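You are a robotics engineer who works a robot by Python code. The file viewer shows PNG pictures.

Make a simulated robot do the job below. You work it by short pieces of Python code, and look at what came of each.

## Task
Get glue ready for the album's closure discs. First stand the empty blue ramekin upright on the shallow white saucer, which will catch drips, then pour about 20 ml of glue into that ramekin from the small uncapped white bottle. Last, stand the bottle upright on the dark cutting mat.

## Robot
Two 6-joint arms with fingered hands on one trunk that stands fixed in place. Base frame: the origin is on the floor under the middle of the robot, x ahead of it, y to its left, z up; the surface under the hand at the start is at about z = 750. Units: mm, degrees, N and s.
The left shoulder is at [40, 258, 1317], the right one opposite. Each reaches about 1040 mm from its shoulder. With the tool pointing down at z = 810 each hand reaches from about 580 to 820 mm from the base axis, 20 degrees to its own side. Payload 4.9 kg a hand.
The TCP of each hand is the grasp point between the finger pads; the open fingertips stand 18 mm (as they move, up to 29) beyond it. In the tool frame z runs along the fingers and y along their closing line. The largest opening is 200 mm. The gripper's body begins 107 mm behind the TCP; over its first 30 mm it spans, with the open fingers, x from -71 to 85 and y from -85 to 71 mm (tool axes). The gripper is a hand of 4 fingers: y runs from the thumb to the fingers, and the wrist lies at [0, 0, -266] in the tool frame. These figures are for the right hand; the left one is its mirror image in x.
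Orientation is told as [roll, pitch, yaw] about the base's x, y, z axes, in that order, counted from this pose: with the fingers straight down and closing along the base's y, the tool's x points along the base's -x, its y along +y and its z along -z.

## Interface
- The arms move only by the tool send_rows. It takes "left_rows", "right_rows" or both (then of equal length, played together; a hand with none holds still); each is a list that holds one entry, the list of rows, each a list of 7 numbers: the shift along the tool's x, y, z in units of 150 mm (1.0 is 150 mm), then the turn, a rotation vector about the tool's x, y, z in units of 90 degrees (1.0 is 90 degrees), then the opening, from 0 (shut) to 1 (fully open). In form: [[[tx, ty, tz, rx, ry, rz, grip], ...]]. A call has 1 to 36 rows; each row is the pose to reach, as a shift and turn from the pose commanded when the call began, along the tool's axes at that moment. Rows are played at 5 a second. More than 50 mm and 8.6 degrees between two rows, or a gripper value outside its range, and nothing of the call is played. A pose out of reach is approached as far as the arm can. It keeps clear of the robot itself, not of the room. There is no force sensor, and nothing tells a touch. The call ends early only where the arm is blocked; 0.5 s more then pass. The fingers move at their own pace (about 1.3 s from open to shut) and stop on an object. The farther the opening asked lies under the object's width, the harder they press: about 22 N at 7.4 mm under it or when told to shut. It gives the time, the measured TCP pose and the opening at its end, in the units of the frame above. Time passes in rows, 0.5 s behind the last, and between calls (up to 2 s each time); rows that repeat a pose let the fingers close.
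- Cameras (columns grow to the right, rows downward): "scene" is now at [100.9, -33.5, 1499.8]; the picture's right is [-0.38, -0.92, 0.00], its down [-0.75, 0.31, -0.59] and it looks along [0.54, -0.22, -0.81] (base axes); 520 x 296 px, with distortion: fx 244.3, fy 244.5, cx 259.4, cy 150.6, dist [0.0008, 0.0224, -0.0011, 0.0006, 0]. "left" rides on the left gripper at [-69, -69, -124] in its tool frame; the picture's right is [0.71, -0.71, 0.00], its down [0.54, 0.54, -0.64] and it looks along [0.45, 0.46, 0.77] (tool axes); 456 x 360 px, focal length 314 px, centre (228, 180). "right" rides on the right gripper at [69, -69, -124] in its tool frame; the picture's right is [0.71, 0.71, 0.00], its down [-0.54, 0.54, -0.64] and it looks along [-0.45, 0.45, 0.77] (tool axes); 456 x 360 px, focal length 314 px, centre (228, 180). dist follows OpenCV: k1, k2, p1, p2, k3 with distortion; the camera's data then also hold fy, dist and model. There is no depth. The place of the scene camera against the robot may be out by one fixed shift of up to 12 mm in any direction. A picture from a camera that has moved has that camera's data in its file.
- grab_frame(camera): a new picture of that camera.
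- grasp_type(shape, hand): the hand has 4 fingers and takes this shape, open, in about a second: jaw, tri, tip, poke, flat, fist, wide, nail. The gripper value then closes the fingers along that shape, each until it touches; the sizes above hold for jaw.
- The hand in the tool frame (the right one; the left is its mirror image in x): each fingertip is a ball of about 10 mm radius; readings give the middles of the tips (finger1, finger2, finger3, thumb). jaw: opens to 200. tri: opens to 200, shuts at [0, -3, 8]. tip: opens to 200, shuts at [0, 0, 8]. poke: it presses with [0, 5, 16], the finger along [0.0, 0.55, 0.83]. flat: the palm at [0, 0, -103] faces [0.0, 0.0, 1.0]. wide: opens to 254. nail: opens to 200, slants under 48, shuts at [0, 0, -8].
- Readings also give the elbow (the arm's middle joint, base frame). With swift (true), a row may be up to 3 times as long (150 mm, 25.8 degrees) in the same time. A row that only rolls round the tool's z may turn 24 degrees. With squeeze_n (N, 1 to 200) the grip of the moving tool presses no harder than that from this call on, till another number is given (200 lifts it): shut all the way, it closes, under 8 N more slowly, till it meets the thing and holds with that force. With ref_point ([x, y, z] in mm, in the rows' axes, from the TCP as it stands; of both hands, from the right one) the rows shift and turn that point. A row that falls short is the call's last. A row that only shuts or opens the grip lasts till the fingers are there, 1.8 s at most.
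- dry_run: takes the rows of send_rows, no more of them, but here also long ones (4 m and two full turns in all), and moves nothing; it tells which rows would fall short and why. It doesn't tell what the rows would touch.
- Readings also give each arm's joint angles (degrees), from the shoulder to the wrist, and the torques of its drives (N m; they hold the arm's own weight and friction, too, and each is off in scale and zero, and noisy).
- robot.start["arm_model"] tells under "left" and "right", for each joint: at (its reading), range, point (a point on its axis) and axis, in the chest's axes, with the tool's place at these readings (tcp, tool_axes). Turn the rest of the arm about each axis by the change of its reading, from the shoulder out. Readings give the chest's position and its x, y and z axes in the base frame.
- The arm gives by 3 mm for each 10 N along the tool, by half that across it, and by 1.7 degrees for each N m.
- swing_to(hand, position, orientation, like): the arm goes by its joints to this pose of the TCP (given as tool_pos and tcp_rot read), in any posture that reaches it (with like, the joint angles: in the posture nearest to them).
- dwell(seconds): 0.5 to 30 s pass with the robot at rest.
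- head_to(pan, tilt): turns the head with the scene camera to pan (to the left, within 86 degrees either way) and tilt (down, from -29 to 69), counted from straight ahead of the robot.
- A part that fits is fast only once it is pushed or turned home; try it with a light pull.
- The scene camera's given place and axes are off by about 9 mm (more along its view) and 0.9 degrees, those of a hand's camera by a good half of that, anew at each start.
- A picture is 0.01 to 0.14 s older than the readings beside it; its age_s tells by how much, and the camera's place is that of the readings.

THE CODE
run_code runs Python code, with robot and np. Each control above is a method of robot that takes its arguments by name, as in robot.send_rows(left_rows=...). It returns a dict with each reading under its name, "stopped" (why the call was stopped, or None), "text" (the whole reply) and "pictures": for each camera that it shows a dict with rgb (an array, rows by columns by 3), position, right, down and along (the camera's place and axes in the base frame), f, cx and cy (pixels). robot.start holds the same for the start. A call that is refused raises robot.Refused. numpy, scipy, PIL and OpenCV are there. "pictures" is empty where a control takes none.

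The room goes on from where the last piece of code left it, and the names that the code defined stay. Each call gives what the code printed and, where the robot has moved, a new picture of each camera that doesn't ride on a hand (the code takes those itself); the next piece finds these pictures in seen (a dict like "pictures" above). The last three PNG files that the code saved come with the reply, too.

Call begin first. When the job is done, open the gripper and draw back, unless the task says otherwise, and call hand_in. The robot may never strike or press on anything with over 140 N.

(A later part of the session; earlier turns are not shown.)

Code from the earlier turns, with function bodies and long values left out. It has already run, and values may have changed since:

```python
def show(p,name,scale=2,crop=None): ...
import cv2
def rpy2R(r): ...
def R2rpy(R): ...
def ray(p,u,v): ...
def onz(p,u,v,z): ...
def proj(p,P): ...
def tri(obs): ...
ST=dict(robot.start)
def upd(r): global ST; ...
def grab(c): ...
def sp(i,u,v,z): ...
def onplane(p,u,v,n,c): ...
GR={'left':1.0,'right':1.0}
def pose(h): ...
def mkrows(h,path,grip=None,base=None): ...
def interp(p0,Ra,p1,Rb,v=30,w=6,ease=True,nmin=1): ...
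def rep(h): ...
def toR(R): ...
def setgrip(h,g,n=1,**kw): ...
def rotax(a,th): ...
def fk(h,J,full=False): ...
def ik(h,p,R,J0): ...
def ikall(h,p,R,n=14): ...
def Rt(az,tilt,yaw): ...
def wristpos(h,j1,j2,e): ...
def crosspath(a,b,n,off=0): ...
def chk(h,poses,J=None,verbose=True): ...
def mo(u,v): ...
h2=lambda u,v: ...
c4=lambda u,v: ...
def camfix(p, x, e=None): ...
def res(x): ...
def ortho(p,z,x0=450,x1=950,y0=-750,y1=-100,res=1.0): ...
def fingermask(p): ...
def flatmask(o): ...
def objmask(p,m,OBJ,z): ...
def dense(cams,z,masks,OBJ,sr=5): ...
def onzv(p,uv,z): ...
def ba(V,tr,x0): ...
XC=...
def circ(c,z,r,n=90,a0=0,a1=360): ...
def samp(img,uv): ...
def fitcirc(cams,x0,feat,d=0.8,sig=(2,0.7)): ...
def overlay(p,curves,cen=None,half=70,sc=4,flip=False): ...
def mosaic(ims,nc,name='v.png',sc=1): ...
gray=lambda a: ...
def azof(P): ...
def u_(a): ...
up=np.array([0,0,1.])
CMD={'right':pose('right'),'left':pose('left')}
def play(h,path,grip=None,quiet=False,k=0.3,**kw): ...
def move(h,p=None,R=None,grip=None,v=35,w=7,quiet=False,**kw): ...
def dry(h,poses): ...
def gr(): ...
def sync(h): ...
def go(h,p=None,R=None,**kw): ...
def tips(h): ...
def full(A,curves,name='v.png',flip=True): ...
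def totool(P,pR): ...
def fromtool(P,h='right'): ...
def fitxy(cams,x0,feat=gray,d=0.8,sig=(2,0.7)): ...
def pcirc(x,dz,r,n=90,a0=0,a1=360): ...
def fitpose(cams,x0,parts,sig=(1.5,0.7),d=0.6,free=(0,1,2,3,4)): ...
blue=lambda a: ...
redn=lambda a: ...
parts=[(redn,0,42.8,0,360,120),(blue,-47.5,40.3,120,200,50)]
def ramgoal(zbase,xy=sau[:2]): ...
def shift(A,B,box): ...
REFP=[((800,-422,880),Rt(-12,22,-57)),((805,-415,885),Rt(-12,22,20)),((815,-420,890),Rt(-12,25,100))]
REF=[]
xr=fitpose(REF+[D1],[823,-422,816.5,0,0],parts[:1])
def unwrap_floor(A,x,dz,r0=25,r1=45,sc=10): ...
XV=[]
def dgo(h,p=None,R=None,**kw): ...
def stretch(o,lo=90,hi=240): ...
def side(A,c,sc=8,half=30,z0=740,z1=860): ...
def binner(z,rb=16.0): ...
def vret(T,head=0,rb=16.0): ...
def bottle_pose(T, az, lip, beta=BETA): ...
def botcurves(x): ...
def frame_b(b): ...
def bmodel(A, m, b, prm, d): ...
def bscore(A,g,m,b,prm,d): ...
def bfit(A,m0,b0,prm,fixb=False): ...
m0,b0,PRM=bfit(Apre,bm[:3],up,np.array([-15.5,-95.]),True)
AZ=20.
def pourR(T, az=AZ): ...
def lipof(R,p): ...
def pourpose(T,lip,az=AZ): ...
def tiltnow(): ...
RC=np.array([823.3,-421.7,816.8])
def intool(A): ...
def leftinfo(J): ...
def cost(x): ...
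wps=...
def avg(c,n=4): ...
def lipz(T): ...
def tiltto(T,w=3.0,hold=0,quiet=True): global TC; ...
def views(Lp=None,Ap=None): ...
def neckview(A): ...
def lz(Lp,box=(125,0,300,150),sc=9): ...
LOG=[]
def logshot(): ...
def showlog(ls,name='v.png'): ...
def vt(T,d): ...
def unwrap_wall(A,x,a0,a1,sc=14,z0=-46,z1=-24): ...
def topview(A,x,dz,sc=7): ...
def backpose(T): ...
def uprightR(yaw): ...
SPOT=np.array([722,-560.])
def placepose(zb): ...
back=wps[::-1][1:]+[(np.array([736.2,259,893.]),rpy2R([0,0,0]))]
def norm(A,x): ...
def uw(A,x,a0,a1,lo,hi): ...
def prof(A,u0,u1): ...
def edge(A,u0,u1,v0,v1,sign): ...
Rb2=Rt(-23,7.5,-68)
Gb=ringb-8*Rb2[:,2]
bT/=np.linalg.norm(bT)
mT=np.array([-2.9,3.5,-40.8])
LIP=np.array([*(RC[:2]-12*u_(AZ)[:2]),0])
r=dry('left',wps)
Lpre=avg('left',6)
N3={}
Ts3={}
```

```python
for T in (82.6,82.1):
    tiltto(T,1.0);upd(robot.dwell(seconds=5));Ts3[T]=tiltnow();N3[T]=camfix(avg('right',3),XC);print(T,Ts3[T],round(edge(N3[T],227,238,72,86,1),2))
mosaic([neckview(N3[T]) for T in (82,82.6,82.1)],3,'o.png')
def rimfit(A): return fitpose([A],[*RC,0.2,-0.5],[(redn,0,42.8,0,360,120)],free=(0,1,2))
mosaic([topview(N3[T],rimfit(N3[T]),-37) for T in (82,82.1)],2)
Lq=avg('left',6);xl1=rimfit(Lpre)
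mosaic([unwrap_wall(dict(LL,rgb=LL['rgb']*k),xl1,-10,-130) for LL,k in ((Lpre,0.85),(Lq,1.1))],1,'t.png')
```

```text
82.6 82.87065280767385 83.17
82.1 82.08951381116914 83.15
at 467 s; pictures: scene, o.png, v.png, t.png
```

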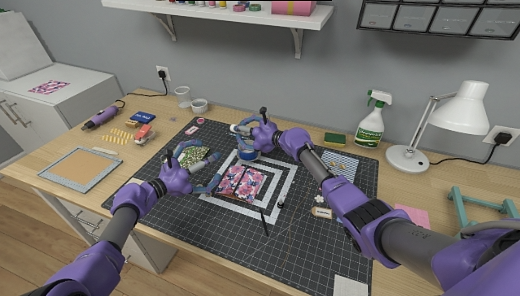

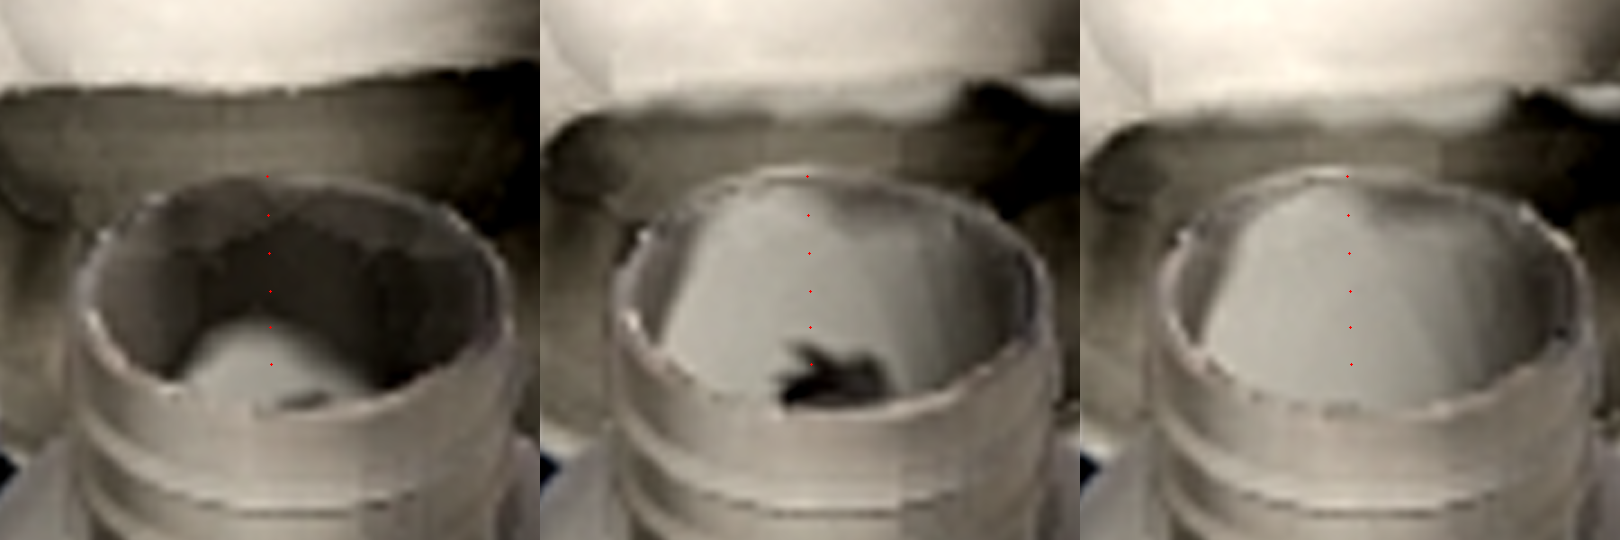

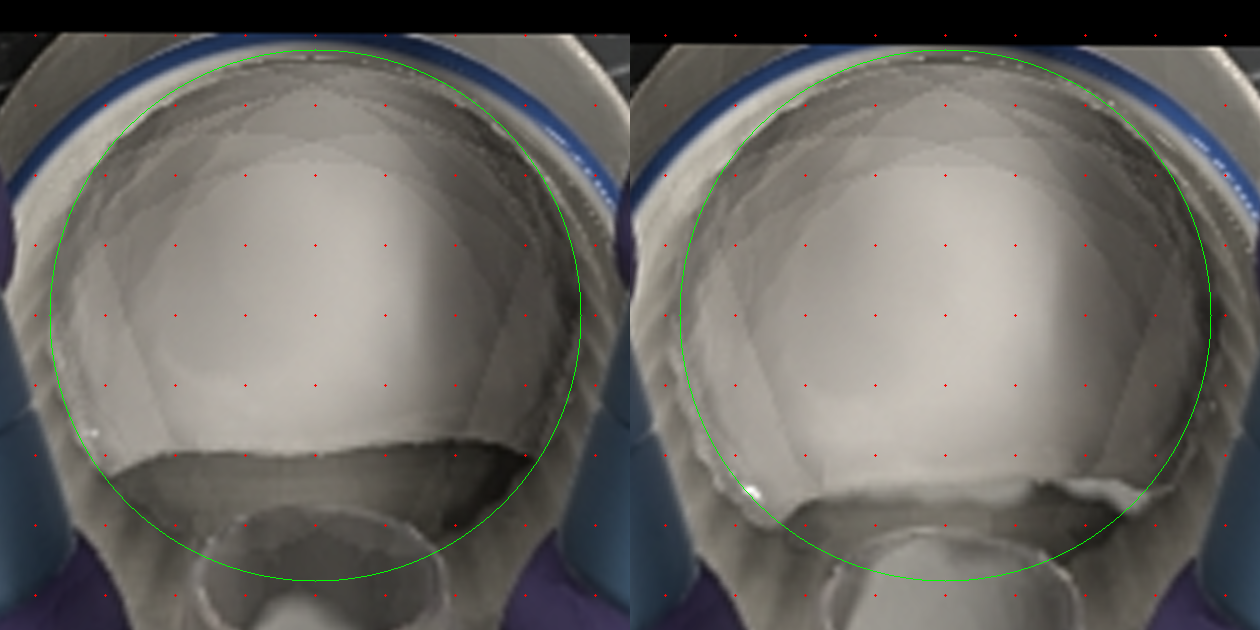

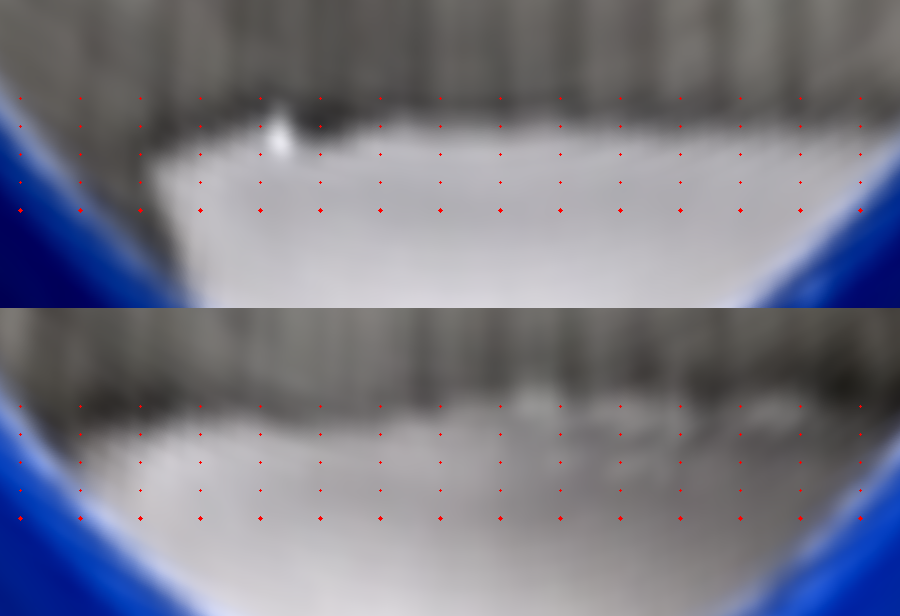

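```python
def backpose(T):
    off=np.interp(T,[20,35,50,65,82],[-20,-27,-27,-22,-12])
    z=np.interp(T,[20,35,50,60,70,80,90],[942,930,910,897,887,882,884])
    return pourpose(T,np.array([*(RC[:2]+off*u_(AZ)[:2]),z]))
for a,b,wait in [(81,66,8),(65,50,6),(49,35,20)]:
    path=[backpose(T) for T in np.arange(a,b-.1,-1.0)]
    w,_=chk('right',path[::3],verbose=False);assert w<1
    play('right',path,k=0,quiet=True);TC=b
    upd(robot.dwell(seconds=wait));logshot()
rep('right')
showlog(LOG[-3:])
```

```text
right t 511.2 pos [827.0, -419.5, 901.3] rot [-20.8, 19.6, 151.4] w 27.6 J [46.6, 18.5, 0.0, 52.0, 54.2, -90.1, 129.5] elbow [324.5, -375.2, 1098.7] stop None
[(478.1, 66), (487.8, 50), (511.2, 35)]
at 511 s; pictures: scene, v.png
```

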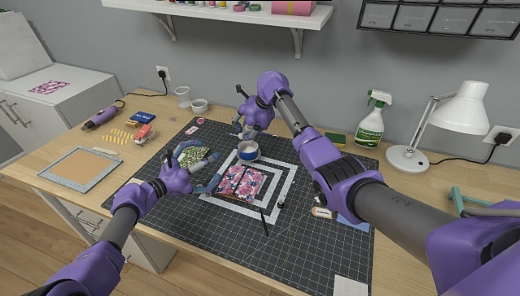

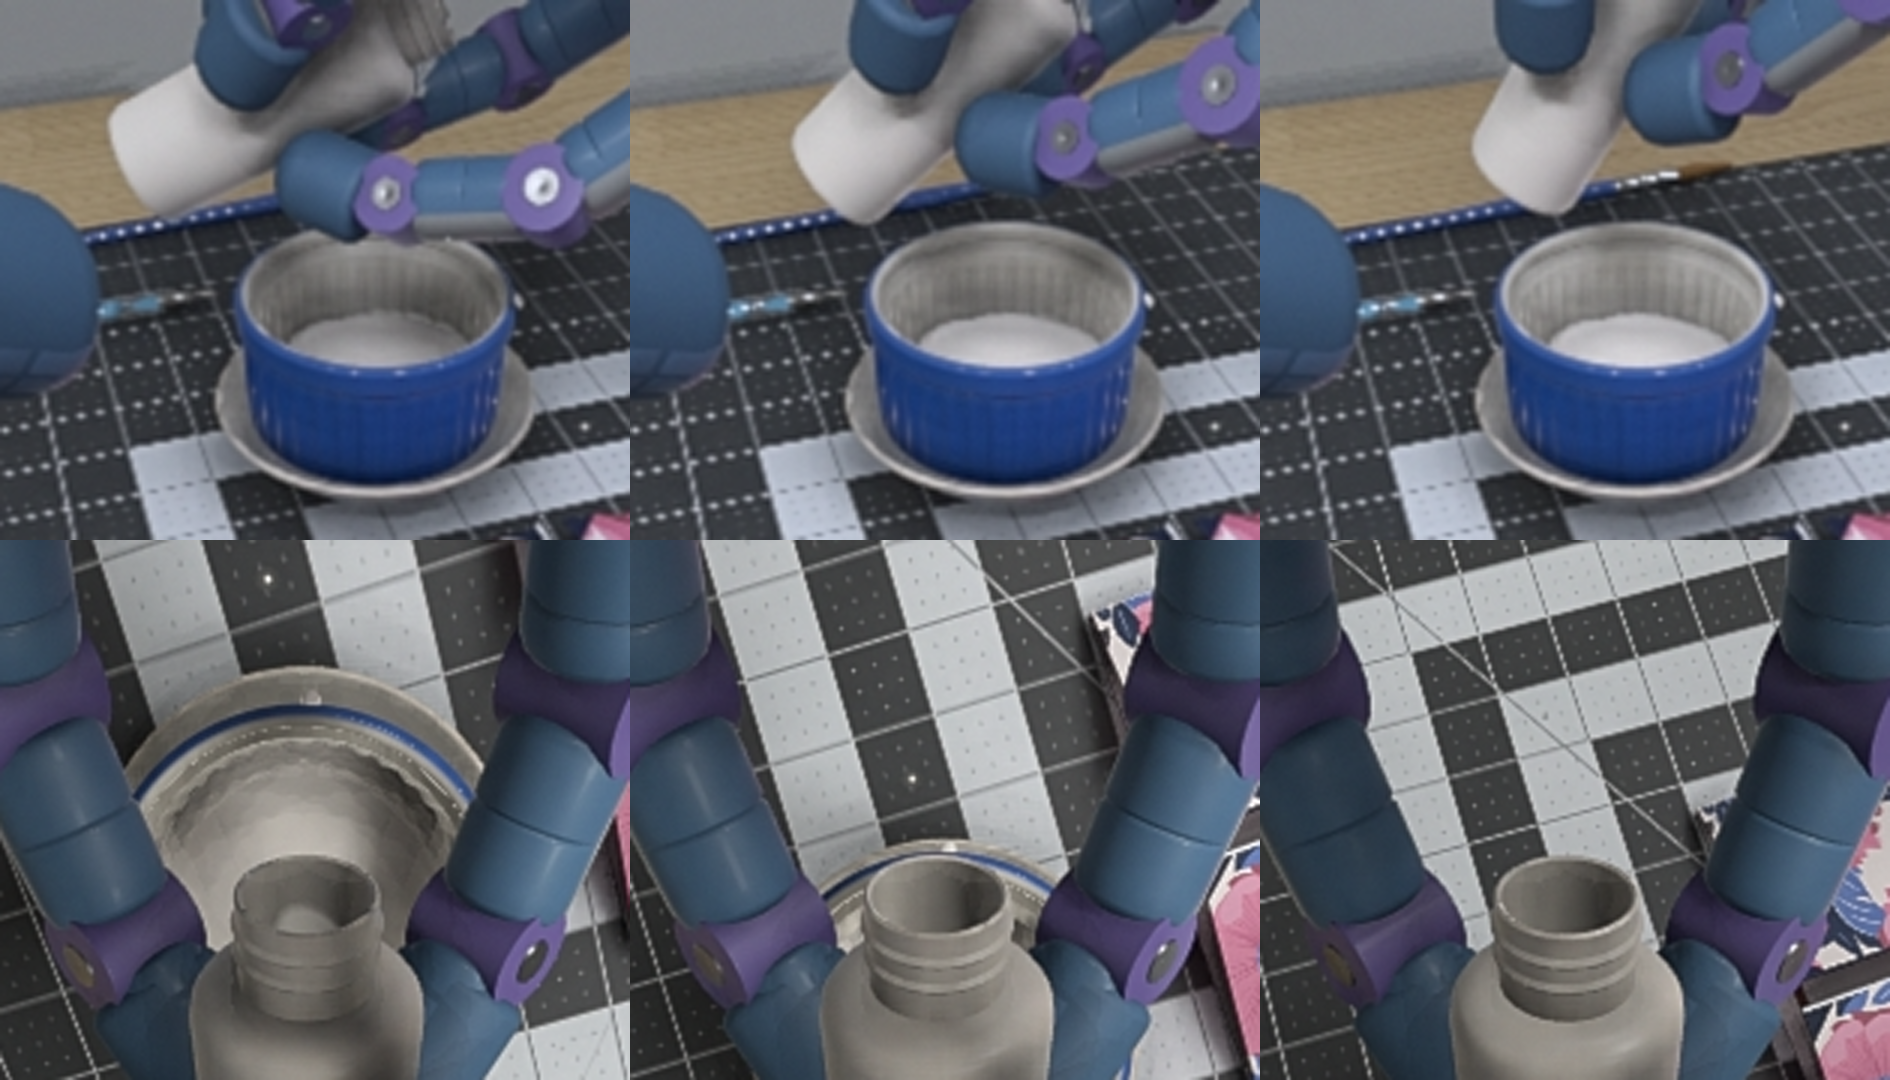

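```python
Ru=uprightR(-68);baseTool=mT-96.5*bT
for p,R in [((775,-455,915),Rt(5,18,-165)),((745,-505,905),Rt(-15,12,-115)),(placepose(810),Ru)]: dgo('right',p,R,v=18,w=5,quiet=True)
A=camfix(avg('right',3),XC);fits=[bfit(intool(A),mT+dm,bT,PRM) for dm in ([0,0,0],[1,-1,0],[2,-1,-1])]
for m,b,_ in fits: print(m,np.round(b,3).tolist())
mT=np.mean([f[0] for f in fits],0);bT=np.mean([f[1] for f in fits],0);bT/=np.linalg.norm(bT)
Ru=uprightR(-68);baseTool=mT-95.5*bT
dgo('right',placepose(765),Ru,v=10)
A=gr();full(A,[(i+o)/2 for i,o,_ in bmodel(A,fromtool(mT),A['tR']@bT,PRM,0.3)])
```

```text
[ -1.8   1.4 -40.8] [-0.057, 0.045, -0.997]
[ -1.8   1.4 -40.8] [-0.057, 0.045, -0.997]
[ -1.8   1.4 -40.8] [-0.057, 0.045, -0.997]
right t 522.8 pos [722.7, -560.5, 819.0] rot [2.6, -3.5, -68.1] w 27.6 J [54.8, 23.4, 0.0, 28.5, 42.3, -97.8, -12.5] elbow [338.7, -406.5, 1144.4] stop None
   resid [ 0.1 -0.1 -0.6] [-0.2 -0.1 -0. ]
at 523 s; pictures: scene, v.png
```

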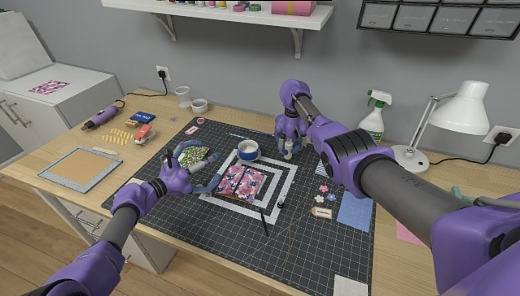

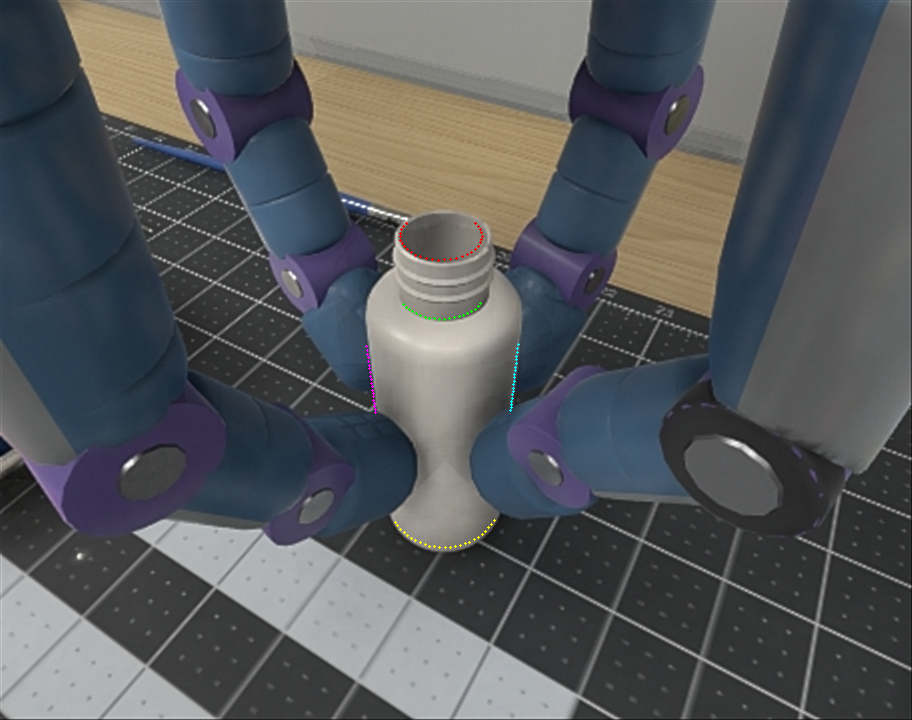

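```python
t0=None
for zb in (758,756.5,755,753.5,752,750.5):
    go('right',placepose(zb),Ru,v=3,quiet=True,k=0)
    tq=ST['right_joint torques'];s=tq[0]+tq[3]
    print(zb,np.round(fromtool(baseTool),1),tq)
    if t0 is None: t0=s
    if s<t0-2.2: break
zc=zb
A=gr();full(A,[])
```

```text
758 [ 720.4 -559.   758.9] [28.72, 9.25, -0.64, 8.87, -0.35, 0.1, 0.31]
756.5 [ 719.7 -560.4  756.4] [29.33, 8.78, -0.61, 8.79, -0.46, 0.24, 0.25]
755 [ 720.6 -561.5  756.2] [28.95, 8.77, -0.79, 8.54, -0.44, 0.24, 0.27]
753.5 [ 721.1 -561.7  755.9] [28.32, 8.43, -0.57, 7.71, -0.49, 0.23, 0.26]
752 [ 721.1 -561.7  755.9] [27.96, 8.17, -0.62, 7.59, -0.49, 0.27, 0.23]
750.5 [ 721.1 -560.2  753.6] [26.01, 7.49, -0.65, 6.68, -0.47, 0.45, 0.26]
at 526 s; pictures: scene, v.png
```

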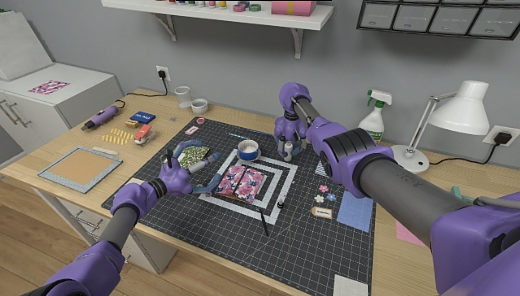

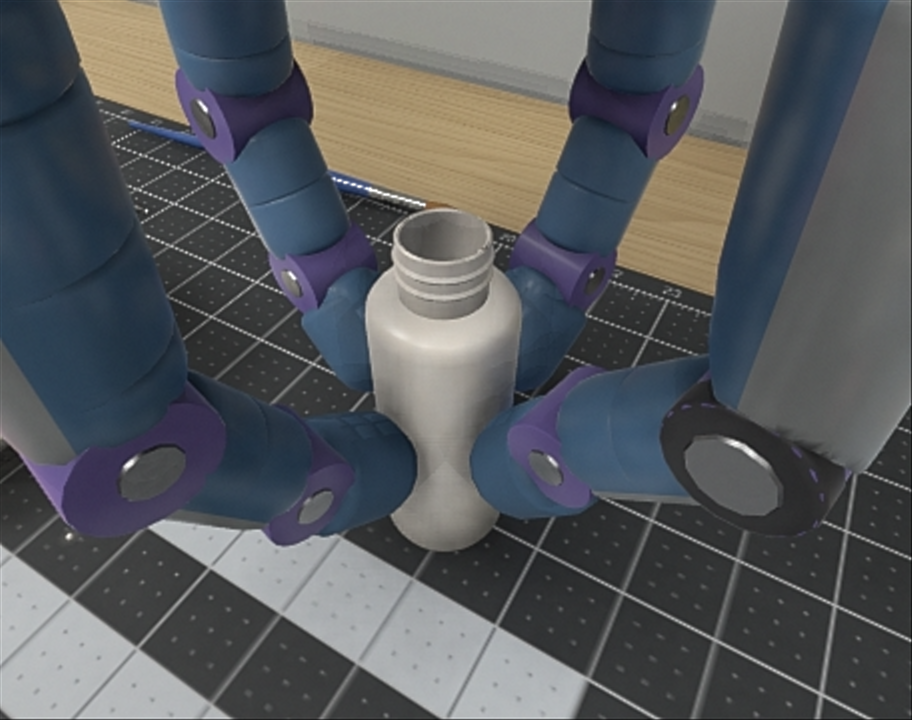

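```python
go('right',placepose(753.5),Ru,v=3,quiet=True,k=0)
upd(robot.send_rows(right_rows=[[[0,0,0,0,0,0,float(g)] for g in (0.12,0.15,0.18,0.21,0.25,0.3,0.35,0.4,0.4,0.4)]]));GR['right']=0.4
rep('right')
A=gr();m,b,_=bfit(A,np.array([*SPOT,849.]),up,PRM);print(m,np.degrees(b[:2]))
full(A,[])
```

```text
right t 530.1 pos [721.9, -560.5, 808.4] rot [2.6, -3.5, -68.1] w 81.2 J [55.3, 23.1, 0.0, 26.1, 40.9, -95.3, -13.8] elbow [342.2, -405.3, 1150.6] stop None
[ 718.9 -558.2  851.3] [-0.7  0.3]
at 530 s; pictures: scene, v.png
```

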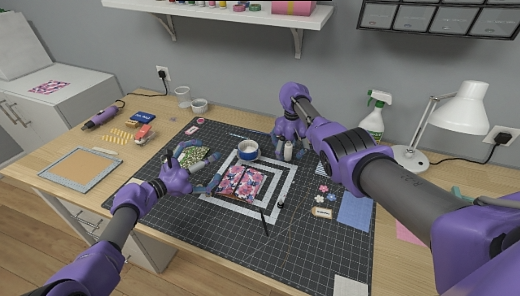

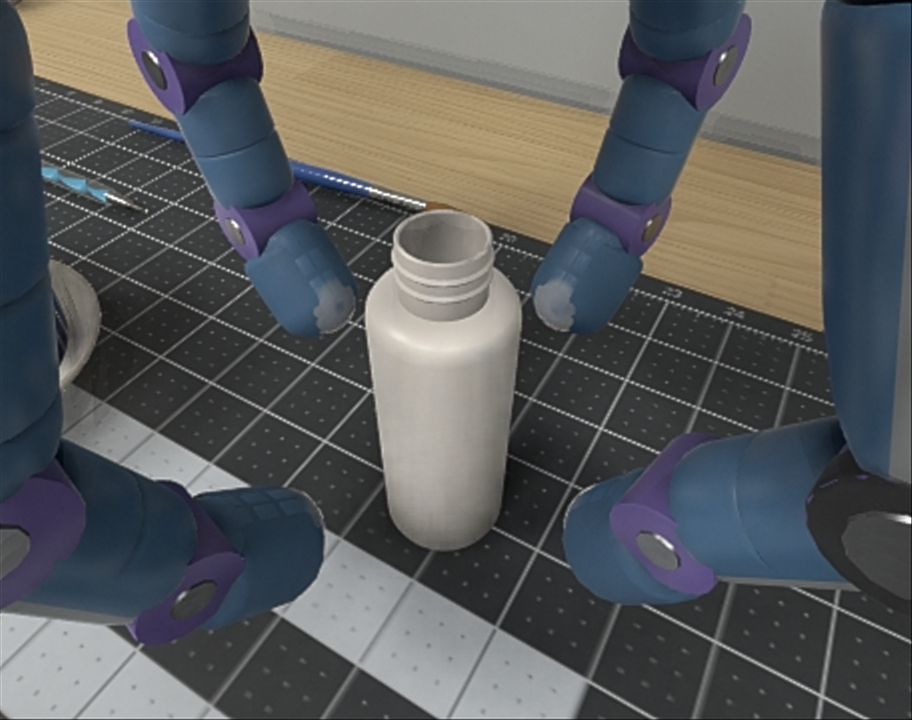

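```python
dgo('right',CMD['right'][0]+88*up,Ru,v=15,quiet=True)
path=[];p0,Ra=CMD['left']
for P,R in back: path+=interp(p0,Ra,P,R,25,5,False);p0,Ra=P,R
play('left',path,quiet=True);setgrip('left',1.0)
dgo('right',(760,-490,915),Rt(-15,18,-60),grip=1.0,quiet=True)
FIN2=[]
for p,R in REFP[:2]:
    dgo('right',np.array(p)+[0,0,5],R,quiet=True);FIN2.append(camfix(avg('right',3),XC))
XF2=[fitpose([A],xr,parts[:1],free=(0,1,2)) for A in FIN2];print(fitpose(FIN2,xr,parts[:1]))
a=np.vstack([uw(REF[0],XV[3][1],0,-100,80,200),uw(FIN2[0],XF2[0],0,-100,80,200)])
b=cv2.resize(topview(FIN2[1],XF2[1],-37),(616,616))
mosaic([np.hstack([a,b])],1)
dgo('right',(740,-420,940),Rt(-15,22,-10),quiet=True)
dgo('right',(570,-430,1000),Rt(-15,22,-50))
upd(robot.dwell(seconds=3))
A=gr();show({'rgb':A['rgb'][::-1,::-1]},'o.png',2.5)
show(avg('scene',3),'s.png',3);rep('left')
```

```text
[ 824.2 -421.6  815.5    0.5   -1.9]
right t 549.4 pos [570.5, -429.3, 1000.2] rot [13.0, -17.7, -52.1] w 199.4 J [14.2, 39.8, 0.0, 116.1, 83.6, -132.1, 22.9] elbow [138.9, -497.3, 1046.2] stop None
   resid [0.5 0.7 0.2] [ 0.1  0.1 -0.1]
left t 552.4 pos [736.6, 259.4, 892.7] rot [0.0, -0.1, -0.2] w 199.1 J [48.6, 0.0, 0.0, 55.4, 47.3, -130.6, 137.2] elbow [342.4, 258.5, 1094.0] stop None
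at 552 s; pictures: scene, v.png, o.png, s.png
```

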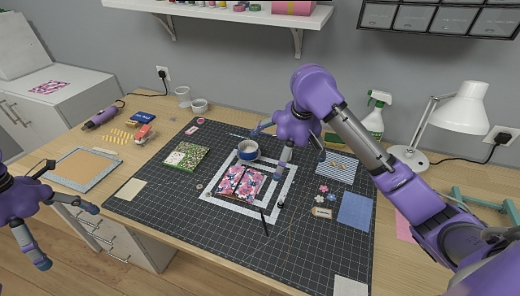

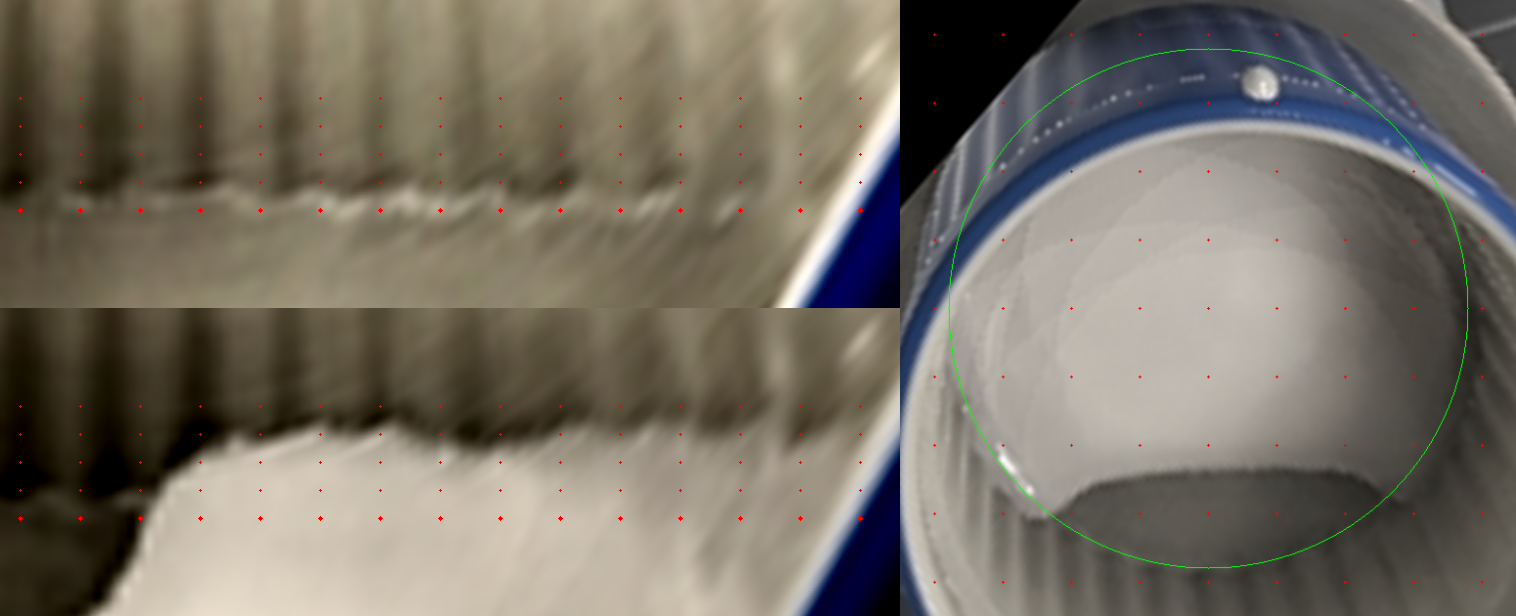

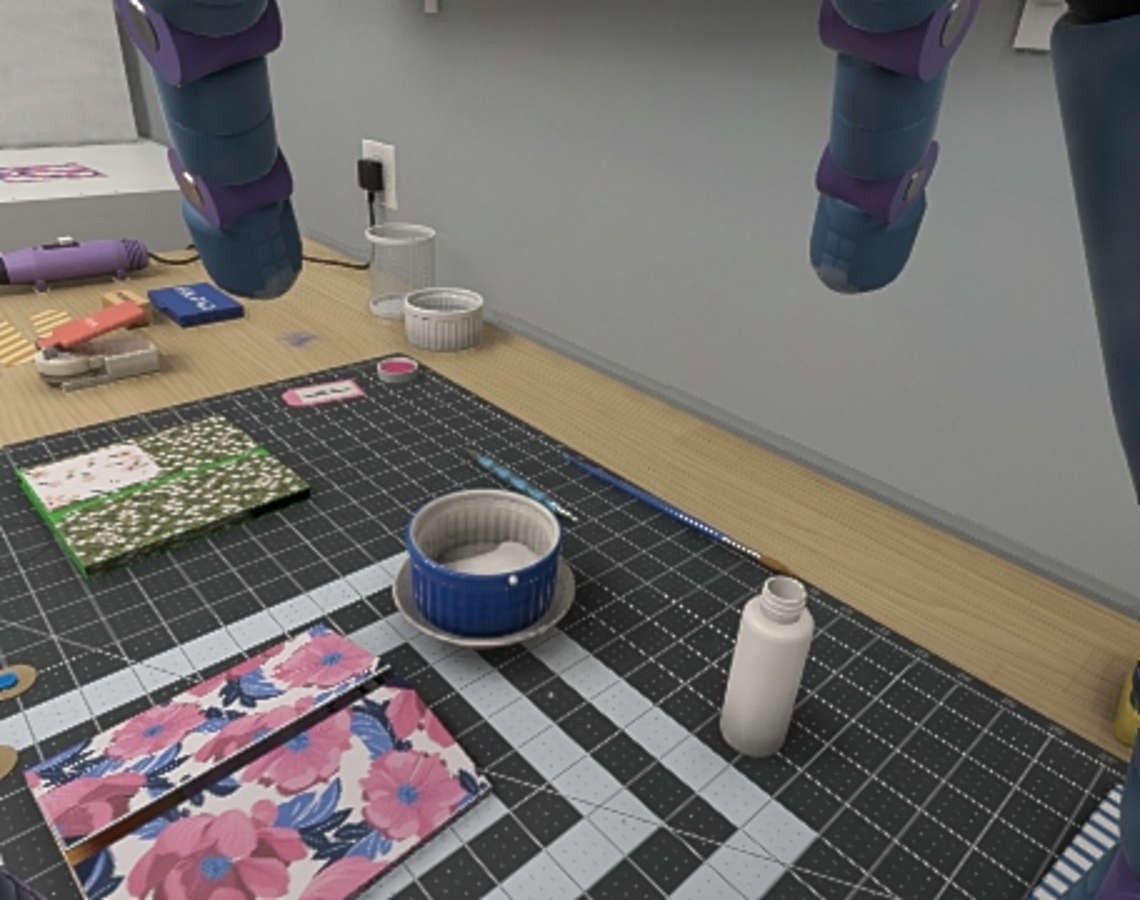

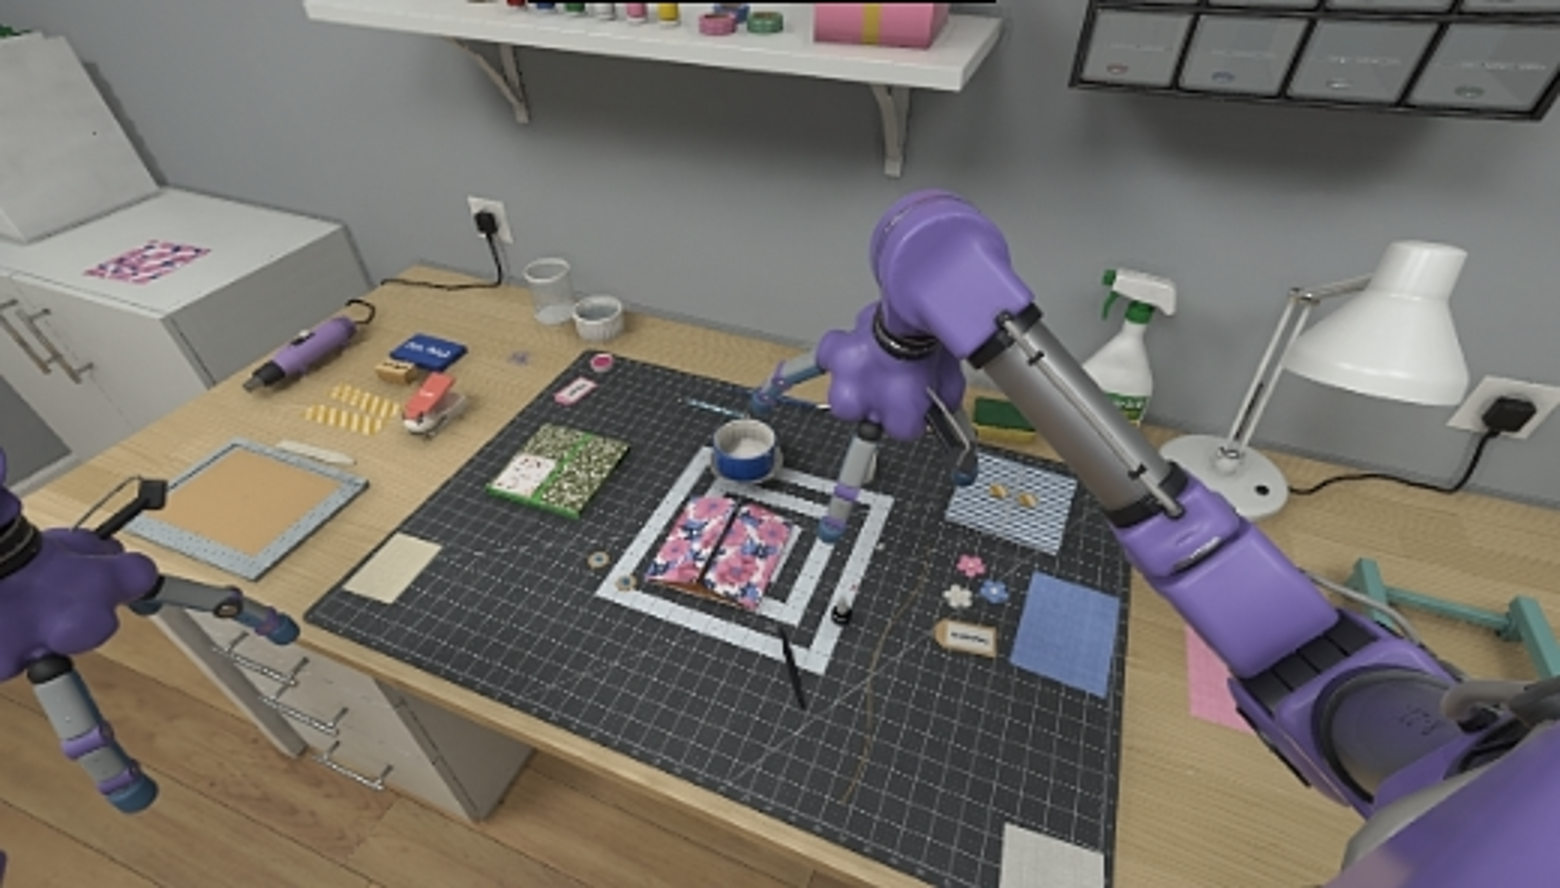

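Request:
hand_in()

```text
Handed in.
```

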